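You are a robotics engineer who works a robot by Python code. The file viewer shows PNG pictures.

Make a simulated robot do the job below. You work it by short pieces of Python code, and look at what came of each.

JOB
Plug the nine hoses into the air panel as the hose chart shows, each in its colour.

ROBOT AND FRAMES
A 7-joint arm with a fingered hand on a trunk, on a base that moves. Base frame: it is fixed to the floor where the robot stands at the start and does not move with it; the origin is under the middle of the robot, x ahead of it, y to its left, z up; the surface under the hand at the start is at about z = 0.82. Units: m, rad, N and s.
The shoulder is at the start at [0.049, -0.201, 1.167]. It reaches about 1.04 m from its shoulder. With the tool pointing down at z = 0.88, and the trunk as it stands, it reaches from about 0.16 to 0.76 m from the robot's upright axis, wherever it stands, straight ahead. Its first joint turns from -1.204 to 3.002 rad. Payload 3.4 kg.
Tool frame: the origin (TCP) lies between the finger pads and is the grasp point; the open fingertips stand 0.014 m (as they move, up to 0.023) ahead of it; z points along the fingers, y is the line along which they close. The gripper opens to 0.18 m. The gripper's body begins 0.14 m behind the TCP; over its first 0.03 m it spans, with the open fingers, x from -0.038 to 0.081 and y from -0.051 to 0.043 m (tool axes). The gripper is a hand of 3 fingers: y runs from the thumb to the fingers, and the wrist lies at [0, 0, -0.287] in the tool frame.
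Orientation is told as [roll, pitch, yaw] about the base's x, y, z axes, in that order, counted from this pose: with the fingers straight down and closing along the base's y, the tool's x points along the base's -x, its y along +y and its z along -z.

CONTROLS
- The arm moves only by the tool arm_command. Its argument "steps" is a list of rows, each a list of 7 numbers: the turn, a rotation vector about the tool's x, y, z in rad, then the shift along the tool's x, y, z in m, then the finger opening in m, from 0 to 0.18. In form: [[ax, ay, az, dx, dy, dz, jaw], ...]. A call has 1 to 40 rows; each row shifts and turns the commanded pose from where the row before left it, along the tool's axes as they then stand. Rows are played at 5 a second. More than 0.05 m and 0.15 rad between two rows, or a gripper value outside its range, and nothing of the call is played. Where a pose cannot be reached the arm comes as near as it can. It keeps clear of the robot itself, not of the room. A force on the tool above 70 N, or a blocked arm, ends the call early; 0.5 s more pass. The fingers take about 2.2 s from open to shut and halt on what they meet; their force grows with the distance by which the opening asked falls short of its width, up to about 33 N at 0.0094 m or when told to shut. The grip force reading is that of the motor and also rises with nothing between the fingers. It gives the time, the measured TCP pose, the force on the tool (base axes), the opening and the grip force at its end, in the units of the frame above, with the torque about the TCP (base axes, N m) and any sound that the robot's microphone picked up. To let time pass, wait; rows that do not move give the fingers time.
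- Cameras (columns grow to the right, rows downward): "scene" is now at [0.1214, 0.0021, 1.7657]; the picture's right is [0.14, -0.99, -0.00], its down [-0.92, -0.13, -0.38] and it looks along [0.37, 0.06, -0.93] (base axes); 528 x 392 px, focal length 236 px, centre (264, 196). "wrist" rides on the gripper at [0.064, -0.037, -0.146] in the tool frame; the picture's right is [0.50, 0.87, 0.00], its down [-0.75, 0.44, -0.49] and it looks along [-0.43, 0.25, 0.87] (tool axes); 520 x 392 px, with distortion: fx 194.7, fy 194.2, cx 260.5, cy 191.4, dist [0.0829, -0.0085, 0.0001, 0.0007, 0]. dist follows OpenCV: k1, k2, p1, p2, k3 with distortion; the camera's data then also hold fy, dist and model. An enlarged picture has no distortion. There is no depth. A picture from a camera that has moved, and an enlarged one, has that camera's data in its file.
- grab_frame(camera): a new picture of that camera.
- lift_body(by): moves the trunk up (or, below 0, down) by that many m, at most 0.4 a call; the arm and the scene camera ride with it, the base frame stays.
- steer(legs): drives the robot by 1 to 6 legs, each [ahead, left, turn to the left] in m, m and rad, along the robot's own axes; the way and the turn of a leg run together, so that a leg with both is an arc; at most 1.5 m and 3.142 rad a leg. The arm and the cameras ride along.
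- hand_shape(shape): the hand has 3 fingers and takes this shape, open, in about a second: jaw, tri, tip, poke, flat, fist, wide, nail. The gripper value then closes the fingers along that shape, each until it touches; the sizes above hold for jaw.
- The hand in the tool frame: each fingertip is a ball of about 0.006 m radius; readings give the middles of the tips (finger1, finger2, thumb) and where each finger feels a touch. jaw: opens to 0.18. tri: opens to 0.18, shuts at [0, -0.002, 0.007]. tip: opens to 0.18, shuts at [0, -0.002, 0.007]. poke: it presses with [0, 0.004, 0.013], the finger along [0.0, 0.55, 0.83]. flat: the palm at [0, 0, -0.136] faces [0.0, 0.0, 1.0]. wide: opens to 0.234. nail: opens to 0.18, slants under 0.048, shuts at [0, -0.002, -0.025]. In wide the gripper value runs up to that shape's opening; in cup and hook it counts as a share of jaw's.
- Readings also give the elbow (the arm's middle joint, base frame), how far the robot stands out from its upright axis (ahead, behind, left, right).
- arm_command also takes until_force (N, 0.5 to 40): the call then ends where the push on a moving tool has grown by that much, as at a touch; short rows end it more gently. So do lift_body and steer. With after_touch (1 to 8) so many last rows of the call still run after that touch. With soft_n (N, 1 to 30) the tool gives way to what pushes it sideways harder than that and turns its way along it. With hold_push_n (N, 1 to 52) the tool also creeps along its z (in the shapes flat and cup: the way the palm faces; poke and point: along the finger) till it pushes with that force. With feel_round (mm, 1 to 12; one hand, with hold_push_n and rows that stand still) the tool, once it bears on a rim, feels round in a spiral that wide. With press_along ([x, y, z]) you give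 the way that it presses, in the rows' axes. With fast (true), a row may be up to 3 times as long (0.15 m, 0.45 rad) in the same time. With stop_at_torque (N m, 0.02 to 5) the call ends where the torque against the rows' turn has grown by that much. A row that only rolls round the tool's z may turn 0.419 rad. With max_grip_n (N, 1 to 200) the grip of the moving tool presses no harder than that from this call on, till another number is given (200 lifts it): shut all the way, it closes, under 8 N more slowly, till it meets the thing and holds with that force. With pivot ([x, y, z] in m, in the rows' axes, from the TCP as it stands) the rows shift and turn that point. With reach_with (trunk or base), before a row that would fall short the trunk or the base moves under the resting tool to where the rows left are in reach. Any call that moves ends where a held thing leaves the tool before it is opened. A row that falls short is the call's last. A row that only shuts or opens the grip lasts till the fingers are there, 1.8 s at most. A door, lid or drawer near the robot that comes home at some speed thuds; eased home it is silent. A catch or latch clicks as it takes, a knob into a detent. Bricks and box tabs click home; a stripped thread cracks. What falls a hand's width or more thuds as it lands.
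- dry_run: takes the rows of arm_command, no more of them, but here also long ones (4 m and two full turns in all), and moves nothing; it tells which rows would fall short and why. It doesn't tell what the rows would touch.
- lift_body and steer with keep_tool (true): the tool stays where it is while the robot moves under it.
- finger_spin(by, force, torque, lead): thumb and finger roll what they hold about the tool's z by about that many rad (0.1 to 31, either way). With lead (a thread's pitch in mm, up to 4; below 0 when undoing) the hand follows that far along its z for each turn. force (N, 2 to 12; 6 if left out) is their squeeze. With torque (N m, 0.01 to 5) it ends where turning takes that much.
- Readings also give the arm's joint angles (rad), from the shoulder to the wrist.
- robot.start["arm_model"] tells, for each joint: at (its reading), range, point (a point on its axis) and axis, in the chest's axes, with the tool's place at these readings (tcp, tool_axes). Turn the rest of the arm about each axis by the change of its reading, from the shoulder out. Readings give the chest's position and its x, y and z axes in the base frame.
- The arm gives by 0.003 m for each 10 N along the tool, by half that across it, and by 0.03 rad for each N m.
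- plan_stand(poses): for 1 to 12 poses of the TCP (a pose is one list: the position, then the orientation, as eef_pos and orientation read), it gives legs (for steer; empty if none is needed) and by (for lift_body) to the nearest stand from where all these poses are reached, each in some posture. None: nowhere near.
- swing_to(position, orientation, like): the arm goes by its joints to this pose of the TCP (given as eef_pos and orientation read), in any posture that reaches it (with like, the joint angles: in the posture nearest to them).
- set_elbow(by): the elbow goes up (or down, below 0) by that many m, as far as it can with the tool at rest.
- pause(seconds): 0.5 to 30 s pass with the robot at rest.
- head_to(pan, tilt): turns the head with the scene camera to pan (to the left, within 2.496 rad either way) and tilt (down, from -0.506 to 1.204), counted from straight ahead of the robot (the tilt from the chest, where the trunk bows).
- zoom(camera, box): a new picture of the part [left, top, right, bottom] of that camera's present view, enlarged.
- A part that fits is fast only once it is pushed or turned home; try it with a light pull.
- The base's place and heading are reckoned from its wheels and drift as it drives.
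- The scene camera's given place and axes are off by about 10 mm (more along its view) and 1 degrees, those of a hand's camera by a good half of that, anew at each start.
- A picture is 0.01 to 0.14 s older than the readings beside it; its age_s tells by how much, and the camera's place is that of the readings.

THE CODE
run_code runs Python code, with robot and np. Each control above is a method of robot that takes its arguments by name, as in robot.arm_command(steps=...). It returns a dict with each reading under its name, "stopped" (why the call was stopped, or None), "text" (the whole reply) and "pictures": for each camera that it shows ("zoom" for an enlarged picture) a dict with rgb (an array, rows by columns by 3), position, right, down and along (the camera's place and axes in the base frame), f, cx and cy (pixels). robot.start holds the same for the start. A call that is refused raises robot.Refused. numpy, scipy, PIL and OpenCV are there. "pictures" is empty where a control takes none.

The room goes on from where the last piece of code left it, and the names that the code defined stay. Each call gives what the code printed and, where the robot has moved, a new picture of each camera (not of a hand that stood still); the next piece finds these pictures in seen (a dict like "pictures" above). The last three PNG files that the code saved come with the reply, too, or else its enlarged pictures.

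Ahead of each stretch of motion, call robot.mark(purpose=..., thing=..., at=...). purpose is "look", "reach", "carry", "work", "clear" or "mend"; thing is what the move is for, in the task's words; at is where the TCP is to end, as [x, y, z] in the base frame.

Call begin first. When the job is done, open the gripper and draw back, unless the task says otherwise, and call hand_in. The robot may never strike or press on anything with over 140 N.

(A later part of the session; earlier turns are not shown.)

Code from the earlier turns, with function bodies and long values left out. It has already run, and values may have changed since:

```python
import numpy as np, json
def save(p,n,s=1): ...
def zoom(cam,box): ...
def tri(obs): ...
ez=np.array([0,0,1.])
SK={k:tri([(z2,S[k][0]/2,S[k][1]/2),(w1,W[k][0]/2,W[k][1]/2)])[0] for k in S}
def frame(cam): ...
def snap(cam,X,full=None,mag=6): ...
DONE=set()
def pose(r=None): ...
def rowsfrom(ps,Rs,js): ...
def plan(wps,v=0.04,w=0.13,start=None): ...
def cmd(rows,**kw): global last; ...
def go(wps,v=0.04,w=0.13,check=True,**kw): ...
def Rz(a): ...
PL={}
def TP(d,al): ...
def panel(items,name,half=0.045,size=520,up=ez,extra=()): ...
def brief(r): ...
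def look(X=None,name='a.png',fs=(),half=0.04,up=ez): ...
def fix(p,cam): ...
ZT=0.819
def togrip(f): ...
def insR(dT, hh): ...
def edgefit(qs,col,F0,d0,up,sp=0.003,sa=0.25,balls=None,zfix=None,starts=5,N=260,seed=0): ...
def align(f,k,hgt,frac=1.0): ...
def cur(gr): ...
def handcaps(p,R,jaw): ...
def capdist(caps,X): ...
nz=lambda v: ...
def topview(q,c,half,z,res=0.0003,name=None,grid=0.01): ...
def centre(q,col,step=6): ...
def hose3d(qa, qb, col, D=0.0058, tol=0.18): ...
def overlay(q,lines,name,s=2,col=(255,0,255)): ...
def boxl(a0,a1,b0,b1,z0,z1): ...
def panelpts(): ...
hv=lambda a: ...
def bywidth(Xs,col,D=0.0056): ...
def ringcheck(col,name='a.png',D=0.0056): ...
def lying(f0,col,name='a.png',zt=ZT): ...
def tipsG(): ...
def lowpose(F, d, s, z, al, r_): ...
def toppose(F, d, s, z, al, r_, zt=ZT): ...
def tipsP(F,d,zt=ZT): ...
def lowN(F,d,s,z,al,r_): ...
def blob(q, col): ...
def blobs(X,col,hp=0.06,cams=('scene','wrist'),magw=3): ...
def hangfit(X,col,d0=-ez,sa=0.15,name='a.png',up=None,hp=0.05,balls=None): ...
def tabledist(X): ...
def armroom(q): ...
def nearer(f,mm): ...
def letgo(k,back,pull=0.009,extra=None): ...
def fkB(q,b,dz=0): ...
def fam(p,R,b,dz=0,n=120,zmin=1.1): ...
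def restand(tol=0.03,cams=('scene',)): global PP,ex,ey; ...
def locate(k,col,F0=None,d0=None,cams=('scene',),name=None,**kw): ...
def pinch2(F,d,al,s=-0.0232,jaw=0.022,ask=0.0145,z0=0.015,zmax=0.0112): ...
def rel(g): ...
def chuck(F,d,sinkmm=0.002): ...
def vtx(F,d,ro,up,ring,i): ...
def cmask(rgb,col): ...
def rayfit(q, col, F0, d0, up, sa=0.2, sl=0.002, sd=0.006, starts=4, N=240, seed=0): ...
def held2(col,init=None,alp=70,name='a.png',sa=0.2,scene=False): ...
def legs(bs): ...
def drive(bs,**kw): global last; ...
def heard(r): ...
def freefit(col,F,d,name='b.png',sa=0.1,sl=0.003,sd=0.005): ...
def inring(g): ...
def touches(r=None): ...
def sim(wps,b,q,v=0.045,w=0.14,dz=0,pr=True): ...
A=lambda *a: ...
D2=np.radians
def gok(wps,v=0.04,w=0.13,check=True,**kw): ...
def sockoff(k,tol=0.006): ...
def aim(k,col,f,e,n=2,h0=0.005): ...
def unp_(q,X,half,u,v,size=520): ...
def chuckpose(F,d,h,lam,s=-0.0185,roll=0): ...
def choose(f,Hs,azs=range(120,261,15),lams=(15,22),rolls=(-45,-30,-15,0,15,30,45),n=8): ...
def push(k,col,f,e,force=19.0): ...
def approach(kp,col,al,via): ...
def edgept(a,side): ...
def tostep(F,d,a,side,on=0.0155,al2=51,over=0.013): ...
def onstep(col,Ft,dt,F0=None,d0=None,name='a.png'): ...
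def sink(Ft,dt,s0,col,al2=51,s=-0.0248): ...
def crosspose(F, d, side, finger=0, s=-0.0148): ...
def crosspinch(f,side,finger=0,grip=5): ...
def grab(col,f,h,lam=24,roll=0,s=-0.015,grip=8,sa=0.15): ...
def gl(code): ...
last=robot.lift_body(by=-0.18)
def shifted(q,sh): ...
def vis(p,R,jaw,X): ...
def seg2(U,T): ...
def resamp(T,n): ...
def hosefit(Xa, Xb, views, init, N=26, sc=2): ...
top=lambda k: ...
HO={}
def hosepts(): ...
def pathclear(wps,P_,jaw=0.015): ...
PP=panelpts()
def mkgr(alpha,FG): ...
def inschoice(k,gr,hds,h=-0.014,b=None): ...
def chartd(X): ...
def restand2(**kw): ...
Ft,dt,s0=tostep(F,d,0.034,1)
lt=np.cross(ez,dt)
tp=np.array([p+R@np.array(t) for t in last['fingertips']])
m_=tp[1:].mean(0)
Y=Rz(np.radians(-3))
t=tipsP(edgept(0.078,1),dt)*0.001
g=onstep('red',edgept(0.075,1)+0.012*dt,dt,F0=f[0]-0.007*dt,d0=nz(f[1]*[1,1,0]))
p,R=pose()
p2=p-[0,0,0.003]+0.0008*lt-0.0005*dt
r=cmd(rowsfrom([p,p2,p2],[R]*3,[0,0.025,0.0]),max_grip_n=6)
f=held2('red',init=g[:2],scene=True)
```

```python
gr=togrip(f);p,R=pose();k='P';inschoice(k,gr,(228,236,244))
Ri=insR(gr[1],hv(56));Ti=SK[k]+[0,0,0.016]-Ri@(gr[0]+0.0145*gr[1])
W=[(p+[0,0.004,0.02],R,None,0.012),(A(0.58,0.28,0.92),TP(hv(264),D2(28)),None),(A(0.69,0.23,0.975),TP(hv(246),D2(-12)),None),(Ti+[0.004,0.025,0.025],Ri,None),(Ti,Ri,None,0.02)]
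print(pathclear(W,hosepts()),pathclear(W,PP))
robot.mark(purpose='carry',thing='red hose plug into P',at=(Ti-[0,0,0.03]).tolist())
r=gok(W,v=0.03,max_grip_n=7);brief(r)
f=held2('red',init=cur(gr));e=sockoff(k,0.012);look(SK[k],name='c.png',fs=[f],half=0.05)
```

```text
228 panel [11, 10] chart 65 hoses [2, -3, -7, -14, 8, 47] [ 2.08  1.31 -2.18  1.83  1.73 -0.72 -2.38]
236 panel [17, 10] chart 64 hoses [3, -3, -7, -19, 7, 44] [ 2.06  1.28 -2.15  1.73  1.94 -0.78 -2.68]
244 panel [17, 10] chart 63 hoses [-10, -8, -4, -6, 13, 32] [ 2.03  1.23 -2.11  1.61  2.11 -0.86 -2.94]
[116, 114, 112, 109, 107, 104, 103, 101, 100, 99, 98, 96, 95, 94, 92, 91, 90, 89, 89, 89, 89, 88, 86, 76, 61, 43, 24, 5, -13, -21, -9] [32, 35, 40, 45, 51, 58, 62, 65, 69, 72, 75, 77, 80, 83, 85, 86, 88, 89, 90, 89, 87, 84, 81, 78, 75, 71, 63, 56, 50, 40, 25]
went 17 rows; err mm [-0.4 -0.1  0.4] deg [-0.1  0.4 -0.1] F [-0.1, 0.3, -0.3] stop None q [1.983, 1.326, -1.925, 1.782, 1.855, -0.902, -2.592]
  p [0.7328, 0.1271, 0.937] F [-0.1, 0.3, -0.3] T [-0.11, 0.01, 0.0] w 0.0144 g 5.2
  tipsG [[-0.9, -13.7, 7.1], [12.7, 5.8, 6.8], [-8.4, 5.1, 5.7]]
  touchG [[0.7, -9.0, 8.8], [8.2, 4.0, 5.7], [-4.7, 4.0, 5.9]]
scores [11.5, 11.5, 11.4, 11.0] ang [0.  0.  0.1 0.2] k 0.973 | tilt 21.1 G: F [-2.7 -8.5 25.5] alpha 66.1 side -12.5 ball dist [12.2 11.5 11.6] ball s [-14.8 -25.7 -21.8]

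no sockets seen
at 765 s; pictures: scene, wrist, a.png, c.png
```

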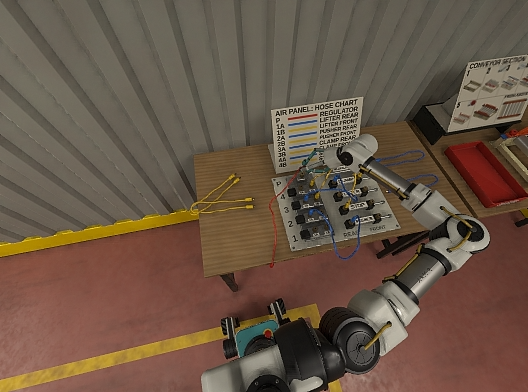

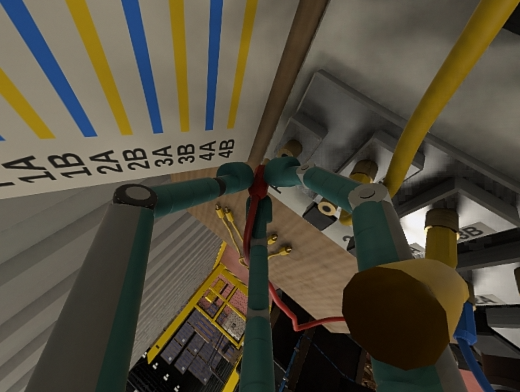

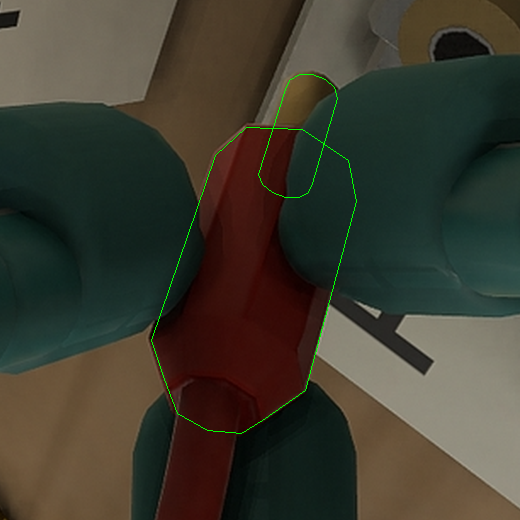

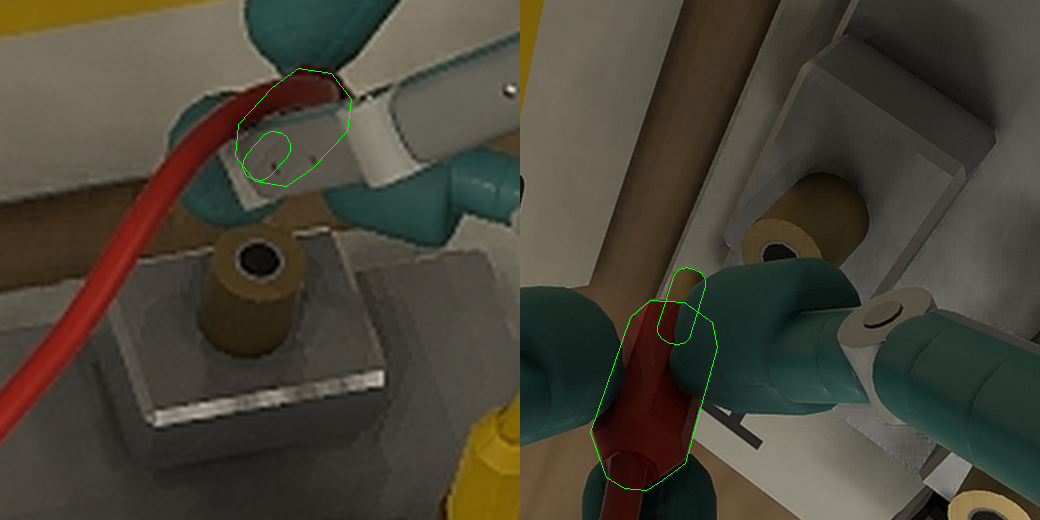

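```python
T,R2,gr=align(f,k,0.005);print(robot.dry_run(steps=plan([(T,R2,None)],0.012,0.1))['text'],capdist(handcaps(T-[0,0,0.02],R2,0.015),PP[np.linalg.norm((PP-SK[k])[:,:2],axis=1)>0.0095]).min())
f,off,e=aim(k,'red',f,e,n=3)
```

```text
every row is in reach
fingertips at the last pose, as now bent (base frame): [[0.73, 0.119, 0.916], [0.731, 0.14, 0.926], [0.747, 0.127, 0.922]] 0.021026889497593154
went 4 rows; err mm [-1.2 -1.3 -0.3] deg [ 0.1 -0.   0.3] F [-0.6, 0.1, -1.1] stop None q [1.92, 1.061, -1.878, 1.367, 2.107, -1.278, -2.644]
scores [18.2, 18.1, 18.0, 15.1] ang [0.  0.4 0.3 0.3] k 0.975 | tilt 0.7 G: F [-3.2 -7.5 24.1] alpha 65.9 side -13.1 ball dist [12.6 11.9 10.7] ball s [-13.2 -24.3 -20.2]

socket offset mm [-0.1  0.5  0. ] ['2B', '1A'] [1 1]
tip off mm [-0.  -2.2  6.5] [[-0.0009, -0.0137], [0.0127, 0.0058], [-0.0084, 0.0051]]
went 9 rows; err mm [-0.7  0.4  4.4] deg [ 0.2 -0.2 -0.1] F [1.0, 0.3, 1.4] stop stopped in row 9: the force on the tool changed by as much as was asked; the commanded pose now lies on the row's line, as far along as the tool got q [1.892, 1.058, -1.866, 1.356, 2.11, -1.267, -2.655]
  p [0.736, 0.128, 0.9161] F [1.0, 0.3, 1.4] T [-0.03, -0.04, -0.01] w 0.0134 g 7.4
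  tipsG [[-2.0, -12.2, 6.2], [10.9, 6.6, 7.3], [-8.4, 5.1, 5.7]]
  touchG [[-0.1, -9.0, 8.5], [8.5, 4.8, 5.6], [-4.5, 4.2, 7.0]]
  > stopped in row 9: the force on the tool changed by as much as was asked; the commanded pose now lies on the row's line, as far along as the tool got
scores [15.9, 15.9, 15.3, 13.7] ang [0.  0.  0.5 2.9] k 0.976 | tilt 0.9 G: F [-4.4 -7.3 24.1] alpha 65.9 side -14.0 ball dist [11.9 11.4  9.9] ball s [-14.5 -24.1 -20.2]
tip off mm [ 0.4 -0.4 -4.4]
at 769 s; pictures: scene, wrist, b.png, a.png
```

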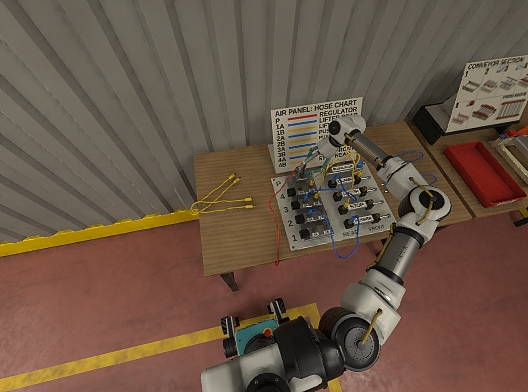

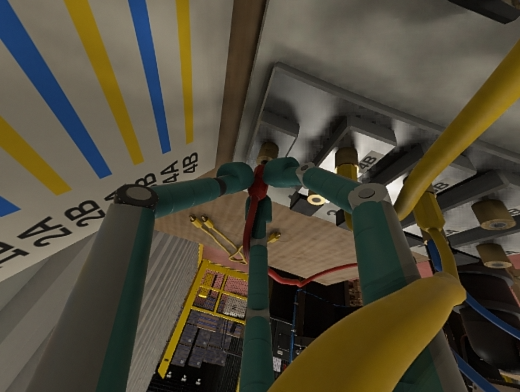

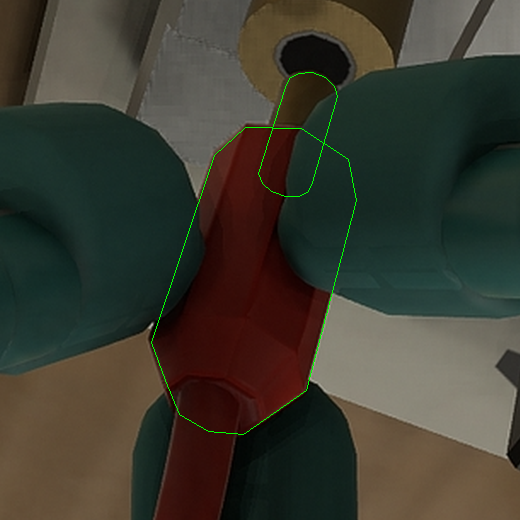

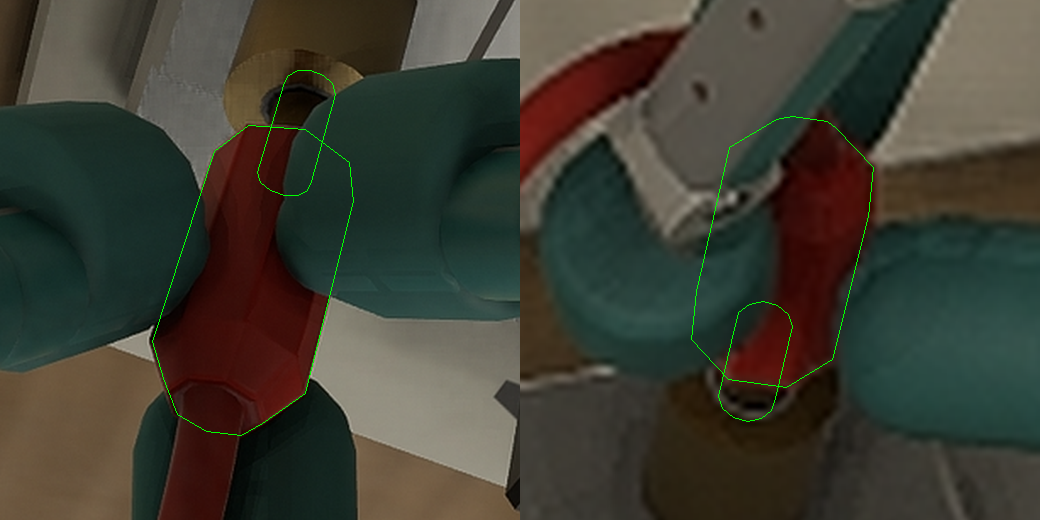

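```python
robot.mark(purpose='work',thing='red hose plug into P',at=(pose()[0]-[0,0,0.012]).tolist())
ok=push(k,'red',f,e);print(ok);look(SK[k]+[0,0,0.01],half=0.035);save(snap('scene',A(0.6,0.15,0.9),mag=2.8),'b.png',2)
```

```text
went 11 rows; err mm [ 1.2 -0.5  6.9] deg [-0.2  0.4  0.1] F [-1.8, -3.2, 14.5] stop None q [1.855, 1.054, -1.855, 1.344, 2.107, -1.248, -2.672]
  p [0.7371, 0.1275, 0.9022] F [-1.8, -3.2, 14.5] T [-0.04, 0.05, 0.05] w 0.0132 g 6.9
  tipsG [[0.8, -10.8, 6.2], [12.0, 7.2, 8.4], [-7.5, 4.2, 5.9]]
  touchG [[1.0, -8.9, 8.6], [9.2, 6.6, 5.4], [-3.8, 3.0, 7.5]]
  > heard: snap
went down mm 13.9 of 9.8
True
at 772 s; pictures: scene, wrist, a.png, b.png
```

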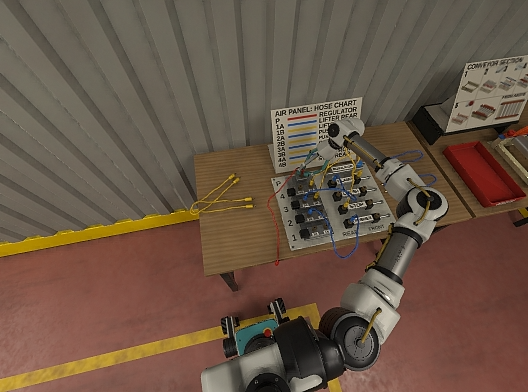

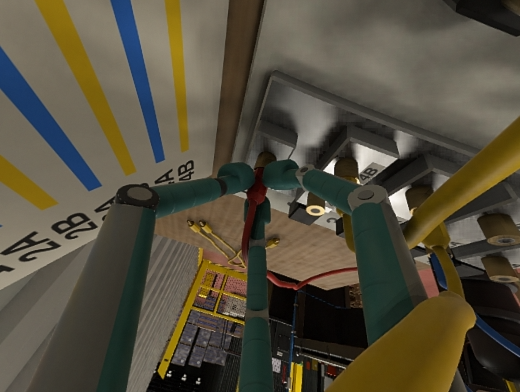

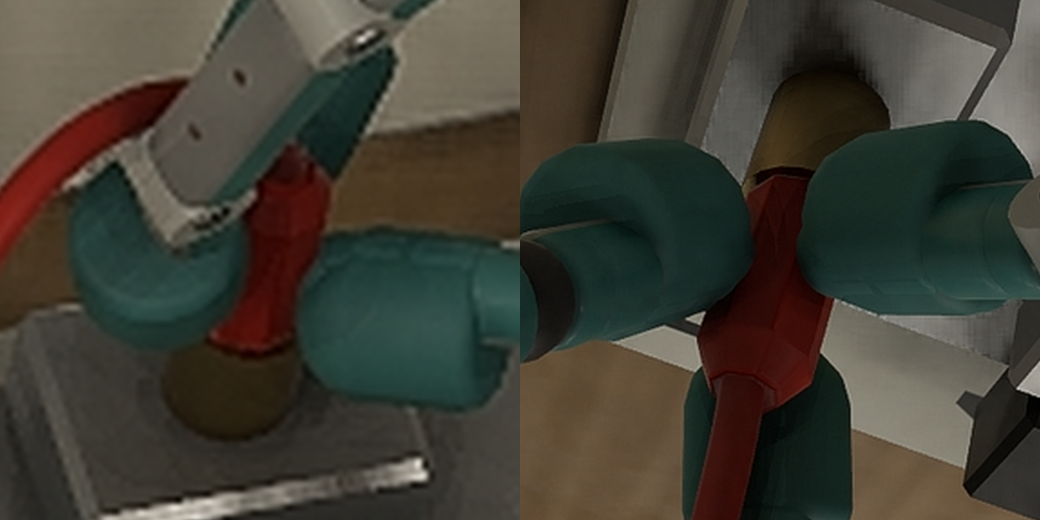

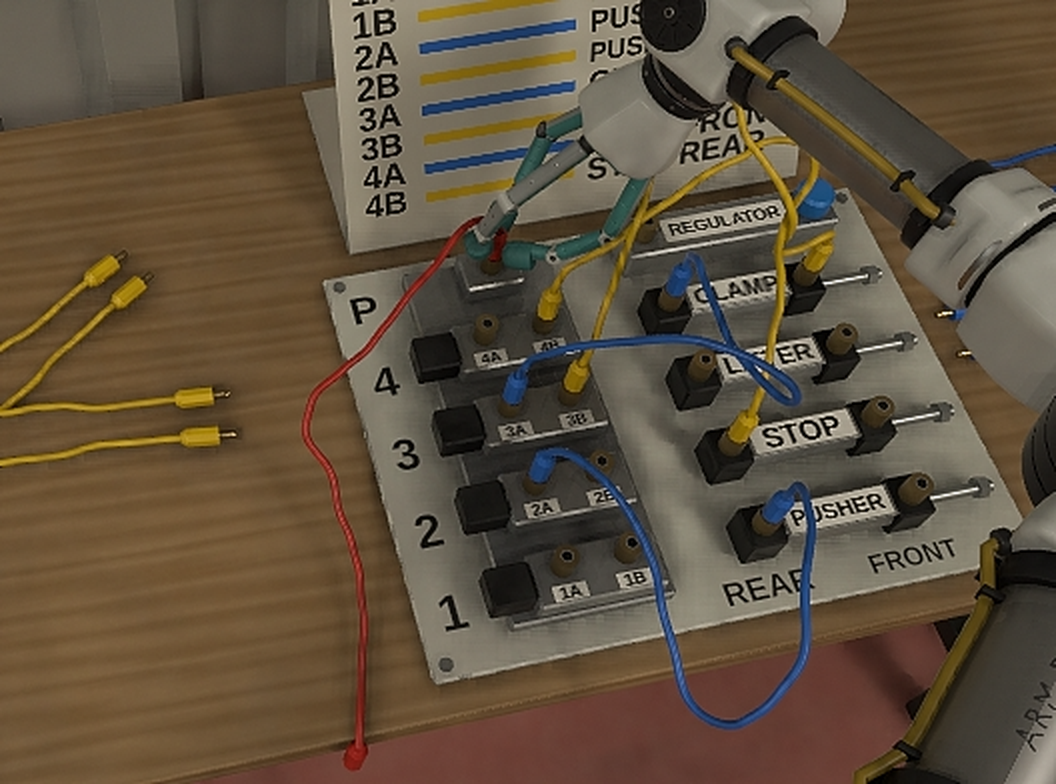

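```python
def letgo(k,back,pull=0.014,extra=None,jaw=0.036):
    p,R=pose()
    r=cmd(rowsfrom([p,p+[0,0,pull/2],p+[0,0,pull],p+[0,0,pull],p+[0,0,pull]],[R]*5,[0]*5));print('pull: F',r['contact_force'],'rose mm',round((pose()[0]-p)[2]*1000,1),[l for l in r['text'].split('\n') if 'mean' in l or 'heard' in l])
    p,R=pose();robot.mark(purpose='clear',thing='plug in '+k,at=(p+back+[0,0,0.06]).tolist())
    r=cmd([[0,0,0,0,0,0,jaw]]);DONE.add(k)
    return go([(p+0.4*back+[0,0,0.024],R,jaw),(p+back+[0,0,0.06],R,jaw)]+(extra or []),v=0.025)
p,R=pose();print(tipsG())
r=letgo(k,A(0.002,-0.014,0),jaw=0.030,extra=[(A(0.71,0.16,1.05),TP(hv(235),D2(-10)),0.034),(A(0.56,0.27,1.06),TP(hv(205),D2(15)),0.036,0.04)])
PP=panelpts();print(r['joint angles'])
qf=fix(snap('scene',A(0.55,0.25,0.85),mag=2.8),'scene');save(qf,'b.png',2)
```

```text
[[ 0.00083275 -0.01075763  0.0062    ]
 [ 0.01198897  0.00716551  0.0084    ]
 [-0.00749782  0.0042134   0.0059    ]]
pull: F [0.3, 0.2, -7.4] rose mm 3.8 ['mean force: [0.01, 0.01, -5.19]']
went 12 rows; err mm [0.9 0.  4.5] deg [-0.4  0.3  0. ] F [0.1, 0.2, 0.7] stop None q [2.302, 0.756, -1.922, 1.805, 2.194, -1.772, -1.396]
[2.302, 0.756, -1.922, 1.805, 2.194, -1.772, -1.396]
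at 778 s; pictures: scene, wrist, b.png
```

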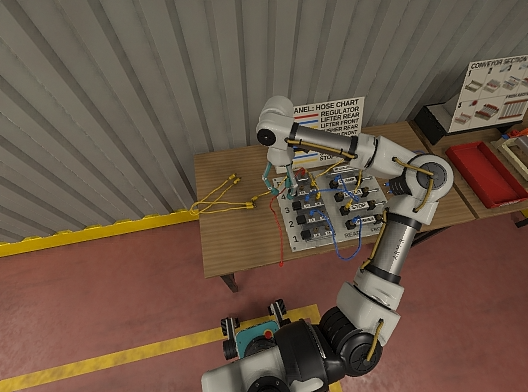

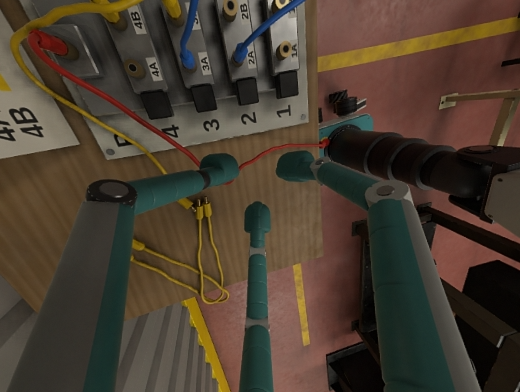

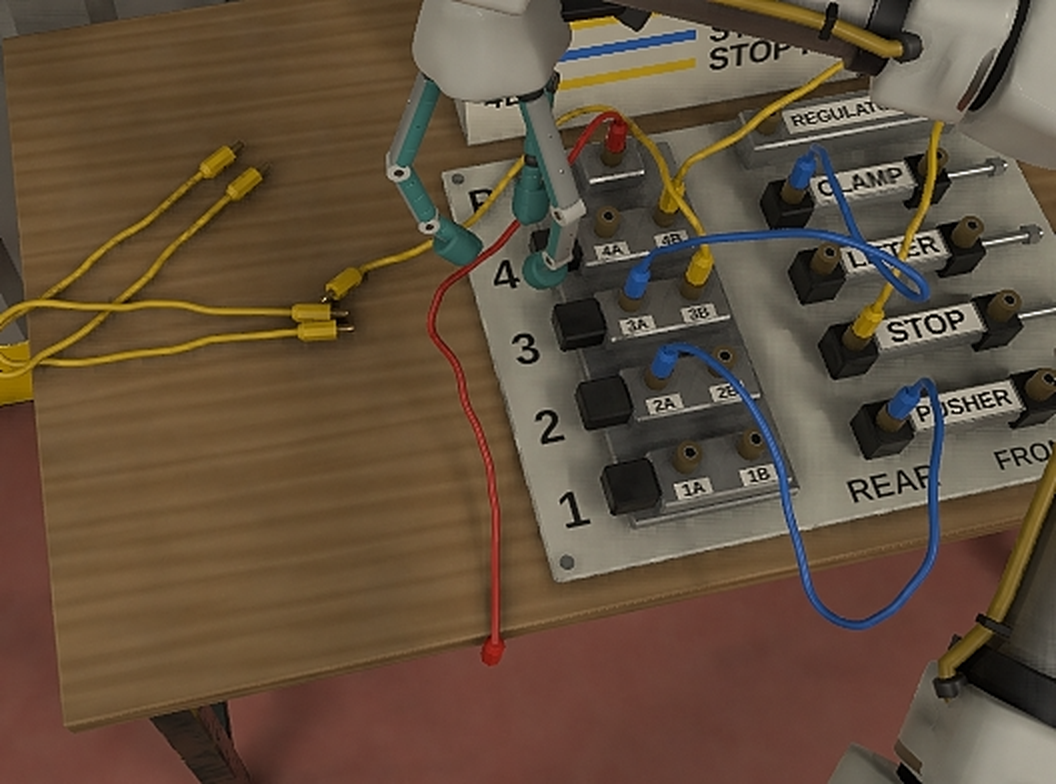

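```python
print(r['text'])
DONE.discard('CF');HO.pop('3B');PP=panelpts()
save(snap('scene',A(0.68,0.0,0.92),mag=4.5),'a.png',2);qe=fix(zoom('wrist',[0,0,330,249]),'wrist');save(qe,'b.png',2);qg=fix(snap('scene',A(0.70,0.27,0.87),mag=5),'scene');save(qg,'c.png',2)
```

```text
clock: 778.3
eef_pos: [0.5609, 0.27, 1.0645]
orientation: [0.133, 0.218, 0.975]
contact_force: [0.1, 0.2, 0.7]
wrist_torque: [-0.01, 0.0, -0.03]
gripper_width: 0.0347
grasp_force: 0.1
shape: jaw
fingertips: [[0.021, 0.0119, 0.0066], [-0.0208, 0.0119, 0.0077], [0.0001, -0.024, 0.0071]]
joint angles: [2.302, 0.756, -1.922, 1.805, 2.194, -1.772, -1.396]
elbow: [0.3794, 0.0256, 1.34]
joints allow a turn about the tool's z of: [4.712, -1.745]
trunk travel left (down, up): [-0.279, 0.263]
robot x, y, heading: [0.0236, 0.4205, 0.149]
stands out: [0.637, 0.277, 0.266, 0.529]
chest position: [0.0544, 0.4209, 1.171]
chest axes: [[0.9845, 0.1469, -0.0962], [-0.1472, 0.9891, 0.0041], [0.0957, 0.0101, 0.9954]]
head pan, tilt: [-0.302, 1.052]
heard: pop, thud
at 779 s; pictures: a.png, b.png, c.png
```

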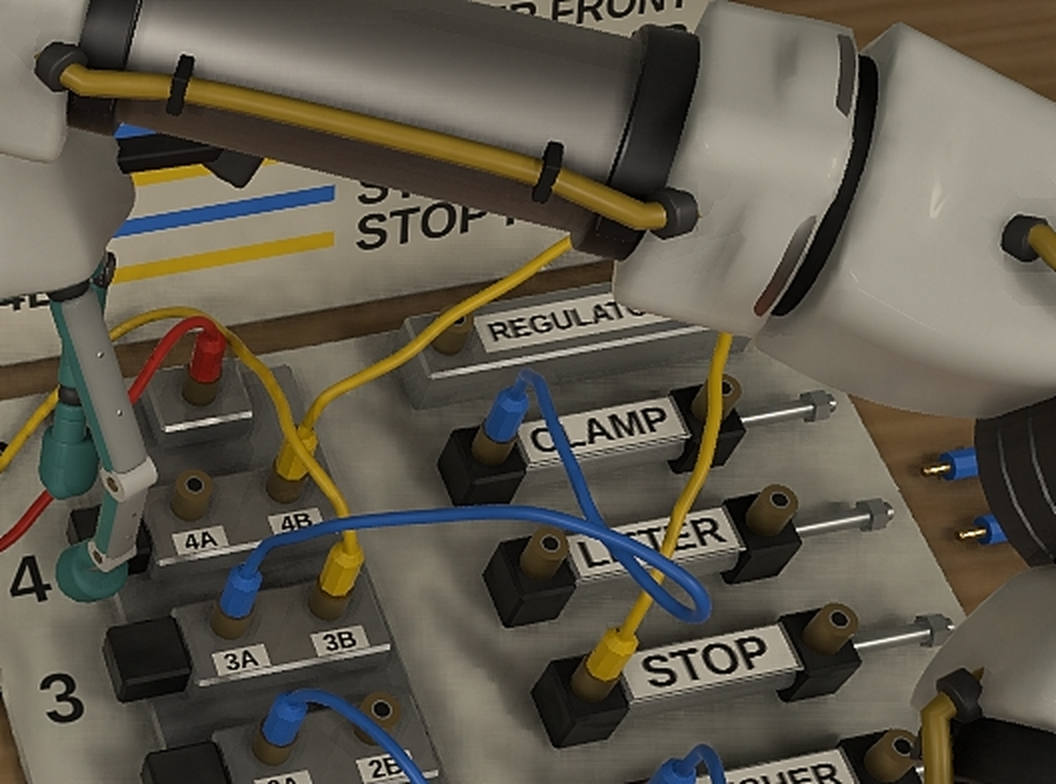

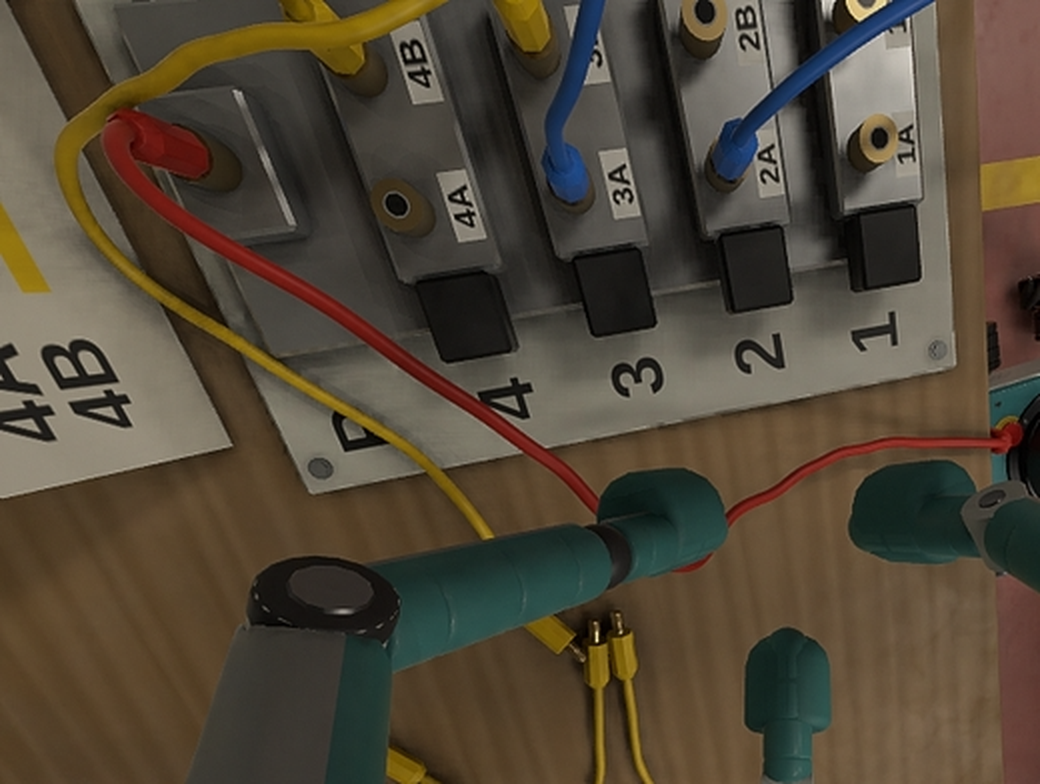

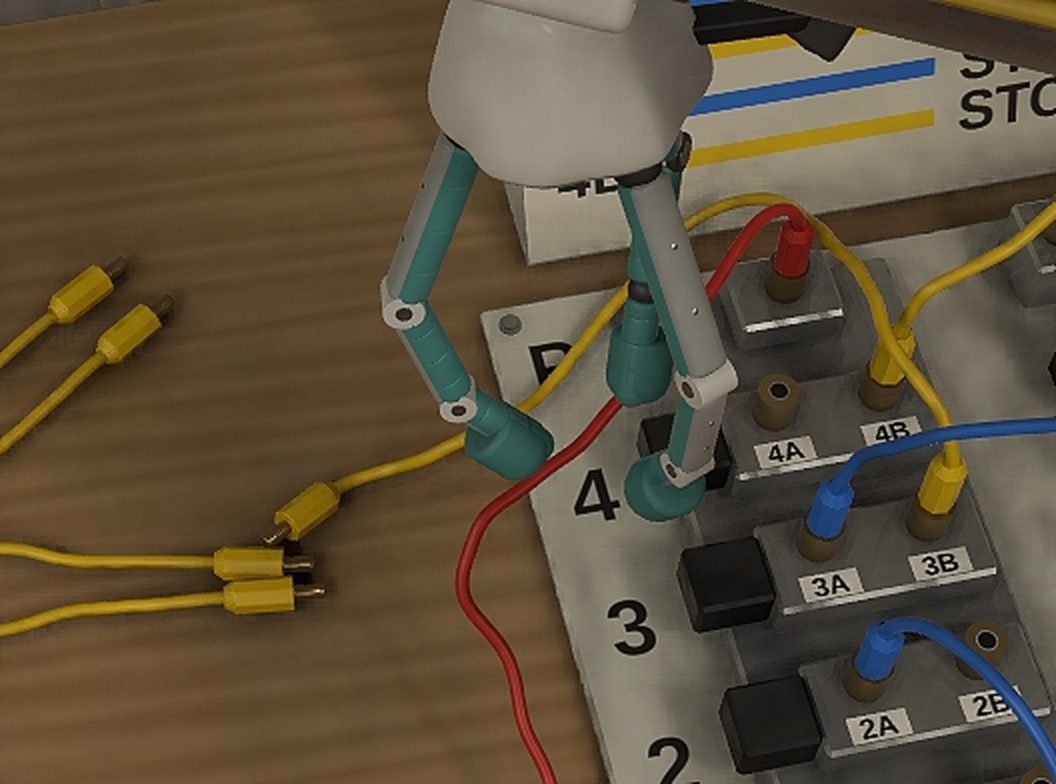

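```python
topview(qg,(0.69,0.35),0.09,0.827,res=0.0002,name='a.png')
locate('YC','yellow',F0=A(0.672,0.372,0.827),d0=hv(125),name='b.png')
s=fix(frame('scene'),'scene');w=fix(frame('wrist'),'wrist');X,e=tri([(s,281,264),(w,322,140)]);print(X,e)
C,e,qs=blobs(X,'red',hp=0.02);print(C,e);panel([(q,[],C) for q in qs],'c.png',half=0.04)
```

```text
YC [0.6631 0.3766 0.8268] dir 122.0 pitch 0.0 rms 0.31 moved [-8.9  4.6 -0.2]
[0.36418955 0.29362616 0.80904746] [np.float64(0.00643089795726678), np.float64(0.006430897957266772)]
[0.36349909 0.29770962 0.81758022] 0.004177181775267168
at 779 s; pictures: a.png, b.png, c.png
```

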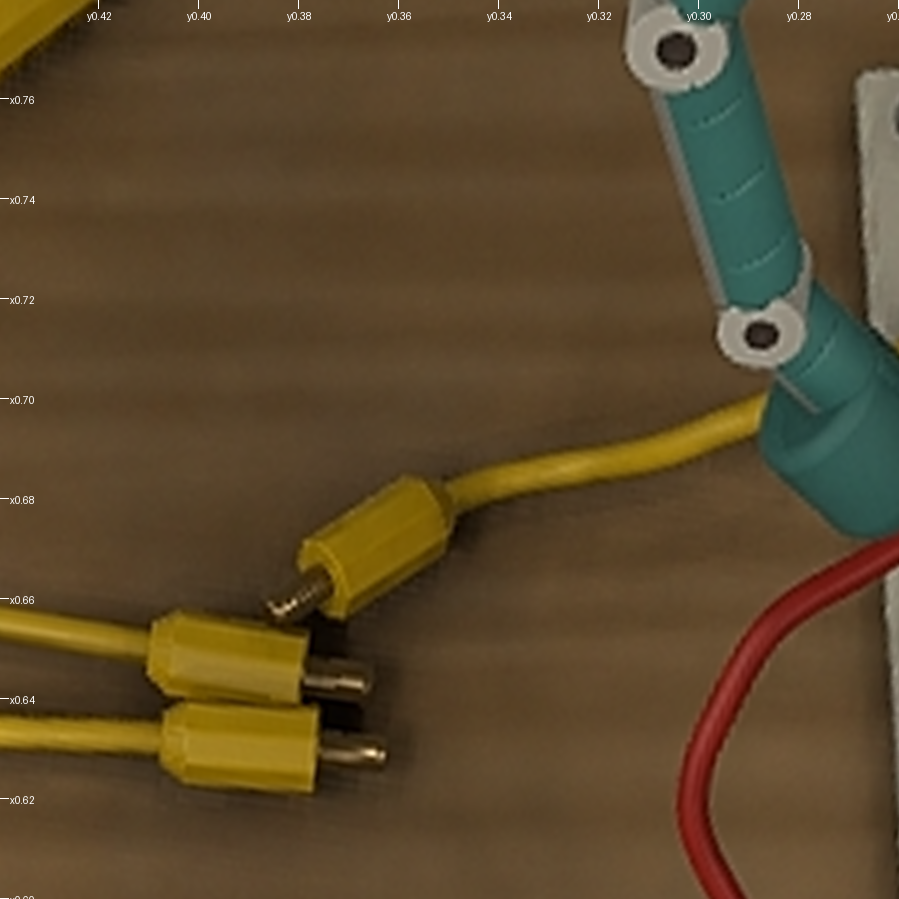

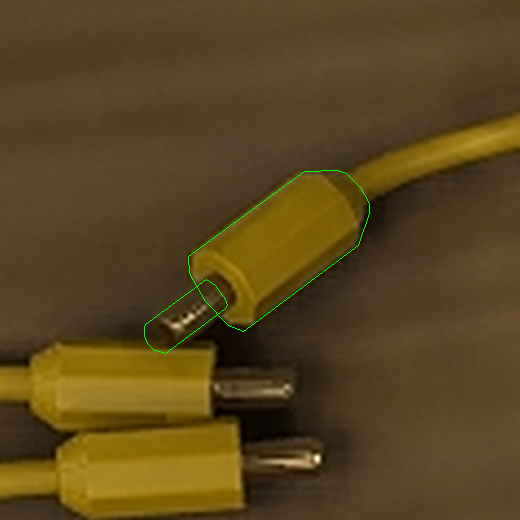

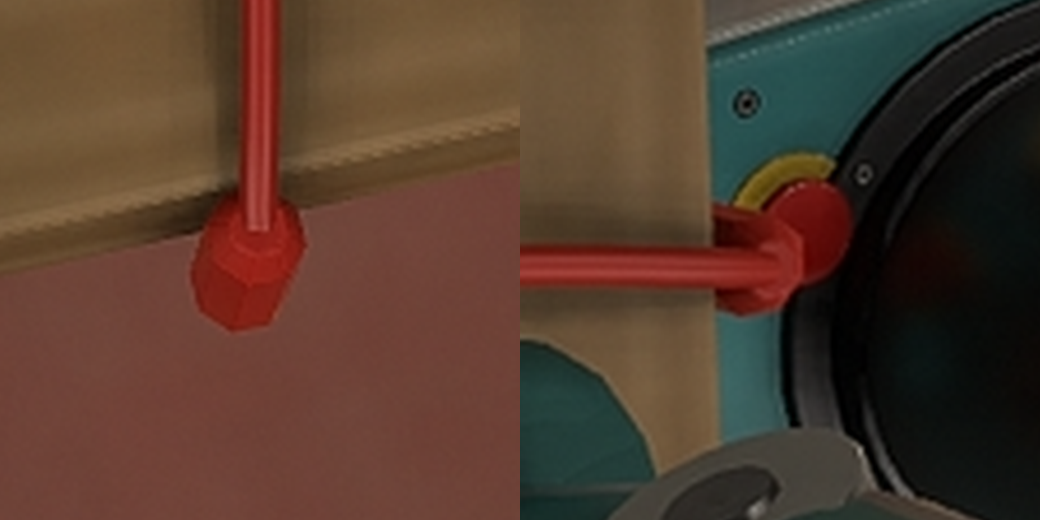

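```python
qs=[fix(snap('scene',C),'scene'),fix(snap('wrist',C,mag=6),'wrist')]
f0=edgefit(qs,'red',A(0.362,0.296,0.797),-ez,hv(180),sp=0.006,sa=0.2);print(f0);panel([(q,[f0],f0[0]-0.015*f0[1]) for q in qs],'a.png',half=0.04,up=hv(180))
topview(qs[1],(0.38,0.29),0.04,ZT,res=0.00015,name='b.png',grid=0.005);topview(qs[0],(0.38,0.29),0.04,ZT,res=0.00015,name='c.png',grid=0.005)
```

```text
scores [np.float64(-1.4), np.float64(-1.7), np.float64(-10.1), np.float64(-11.2), np.float64(-13.9)] tip spread mm [0.  0.1 7.4 7.8 7.7] ang [0.  0.1 0.5 0.4 0.3]
(array([0.36668048, 0.29828615, 0.790931  ]), array([-0.00830961,  0.01382601, -0.99986989]), np.float64(0.08326555417103756))
at 779 s; pictures: a.png, b.png, c.png
```

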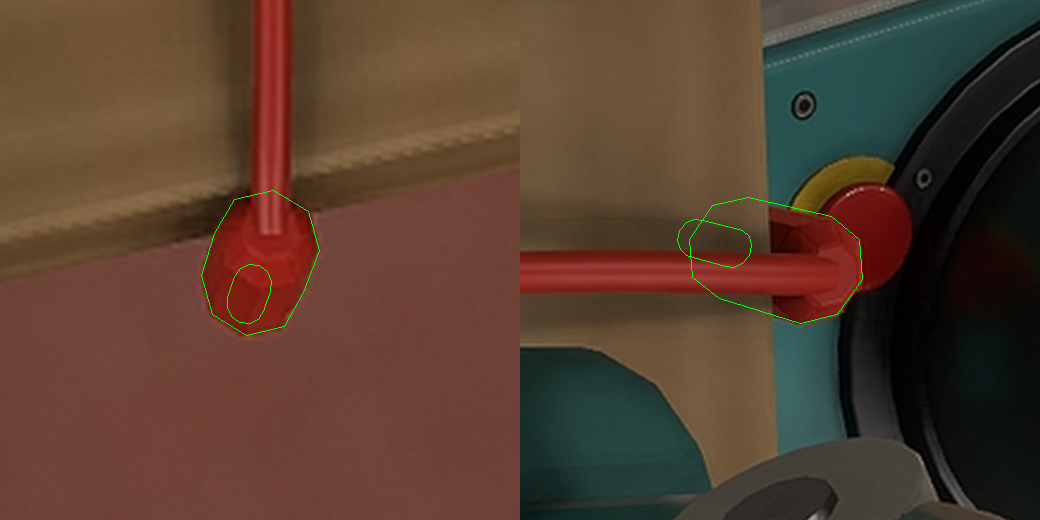

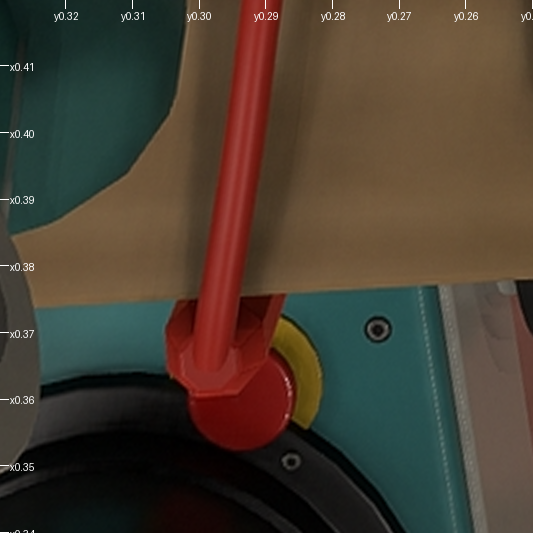

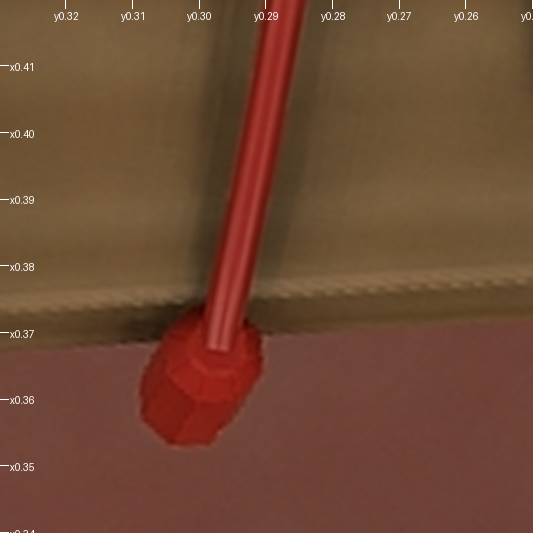

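```python
F,d=PL['YC'][:2];T,Rv=crosspose(F,d,1,0)
robot.mark(purpose='mend',thing='yellow hose plug that came out of CLAMP FRONT',at=T.tolist())
r=gok([(T+[-0.02,-0.015,0.09],Rv,0.034),(T+[0,0,0.022],Rv,0.034,0.02)],v=0.04)
f=locate('YC','yellow',cams=('wrist',),name='b.png');print(tipsP(f[0],f[1]))
```

```text
went 9 rows; err mm [-0.9 -0.3 -3.5] deg [ 0.3 -0.2  0.1] F [0.8, 0.2, -0.3] stop None q [1.97, 0.583, -2.032, 1.714, 1.785, -1.26, -1.464]
YC [0.6602 0.3771 0.8268] dir 125.3 pitch 0.0 rms 0.18 moved [-2.9  0.5  0. ]
[[-15.2  19.   27.4]
 [  2.2 -16.6  26.9]
 [-37.6 -14.3  27.5]]
at 781 s; pictures: scene, wrist, b.png
```

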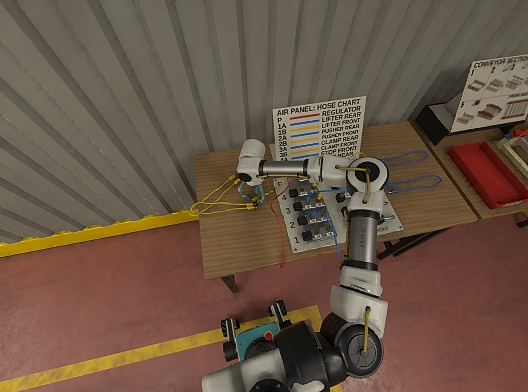

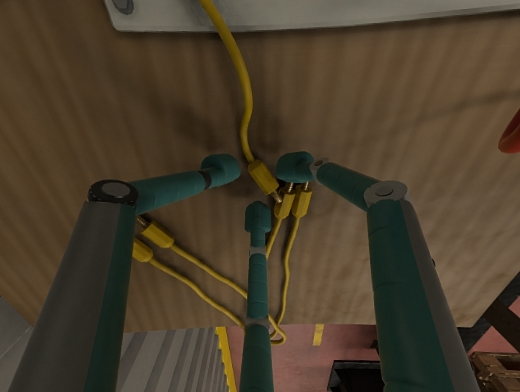

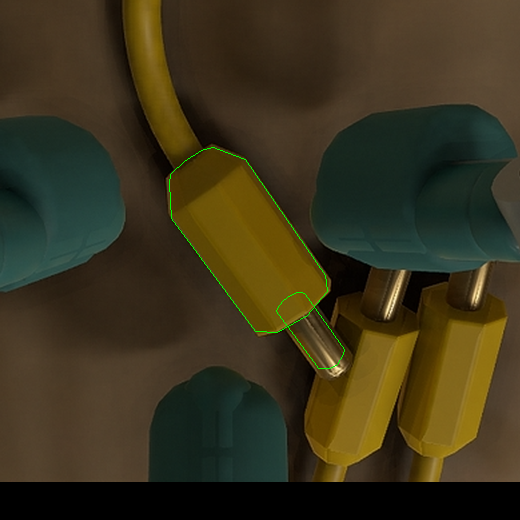

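```python
ok=crosspinch(f,1);print(ok);look(f[0]-0.012*f[1],half=0.04)
```

```text
went 1 rows; err mm [0.4 0.1 0.2] deg [ 0.  -0.1 -0.1] F [-0.7, 0.1, 0.0] stop None q [1.953, 0.586, -2.033, 1.723, 1.761, -1.244, -1.511]
went 7 rows; err mm [-0.3 -1.4  3.3] deg [-0.1 -0.2 -0.1] F [-0.2, 0.1, 1.2] stop stopped in row 7: the force on the tool changed by as much as was asked; the commanded pose now lies on the row's line, as far along as the tool got q [1.937, 0.588, -2.033, 1.723, 1.751, -1.236, -1.511]
[[-15.5  20.3   8. ]
 [  4.  -14.2   7.9]
 [-35.8 -14.2   8.2]]
  p [0.6722, 0.3689, 0.8335] F [-0.7, 0.0, 0.1] T [-0.02, 0.0, -0.01] w 0.0205 g 5.1
  tipsG [[1.8, -15.6, 6.7], [9.9, 6.3, 5.4], [-10.7, 6.3, 5.2]]
  > mean force: [0.05, -0.09, 0.61]
  touchG [[-0.0, -11.6, 5.5], [10.7, 2.9, 0.5], [-12.3, 2.6, 6.7]]
[[-11.9  10.5   7.7]
 [ -3.7 -11.4   9.1]
 [-24.3 -11.4   9.4]]
True
at 786 s; pictures: scene, wrist, a.png
```

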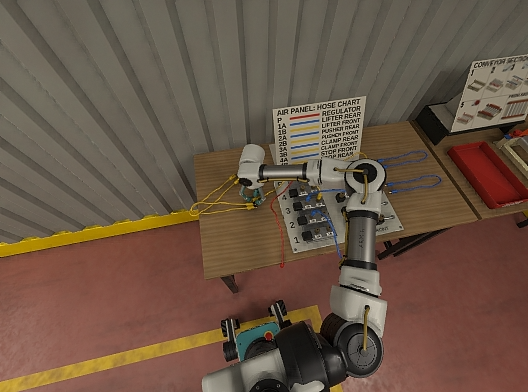

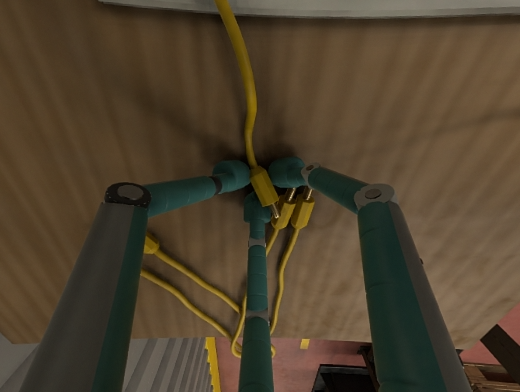

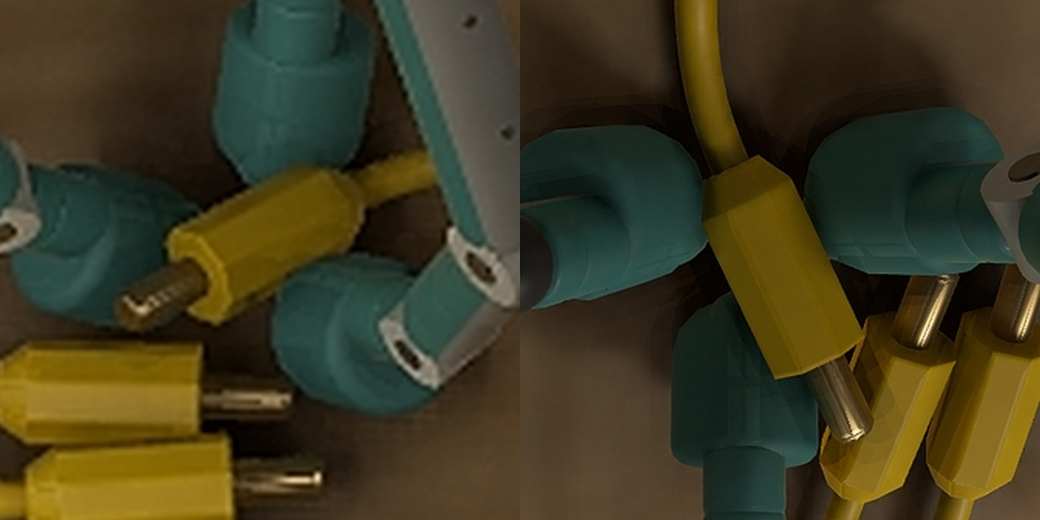

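```python
p,R=pose()
robot.mark(purpose='carry',thing='yellow hose plug to the front edge, to grip it all round',at=[0.33,0.21,0.78])
r=gok([(p+[0.002,-0.003,0.02],R,None,0.012),(A(0.66,0.33,1.0),R,None),(A(0.60,0.25,1.22),TP(hv(215),D2(14)),None)],v=0.035);brief(r)
save(snap('scene',A(0.64,0.17,1.02),mag=3),'a.png',2);save(zoom('wrist',[0,0,400,301]),'b.png',2)
```

```text
went 13 rows; err mm [ 2.6 -2.4  0.1] deg [-0.4 -0.2 -0.1] F [-0.8, -0.5, 1.2] stop None q [2.534, 0.545, -2.03, 1.354, 2.321, -2.011, -1.829]
  p [0.6026, 0.2476, 1.2201] F [-0.8, -0.5, 1.2] T [0.02, -0.02, 0.03] w 0.0197 g 4.7
  tipsG [[-1.2, -15.1, 6.4], [10.3, 5.5, 5.6], [-12.2, 6.8, 6.0]]
  touchG [[-2.0, -11.4, 6.0], [11.5, 2.0, 1.3], [-10.7, 2.3, 6.6]]
at 789 s; pictures: scene, wrist, a.png, b.png
```

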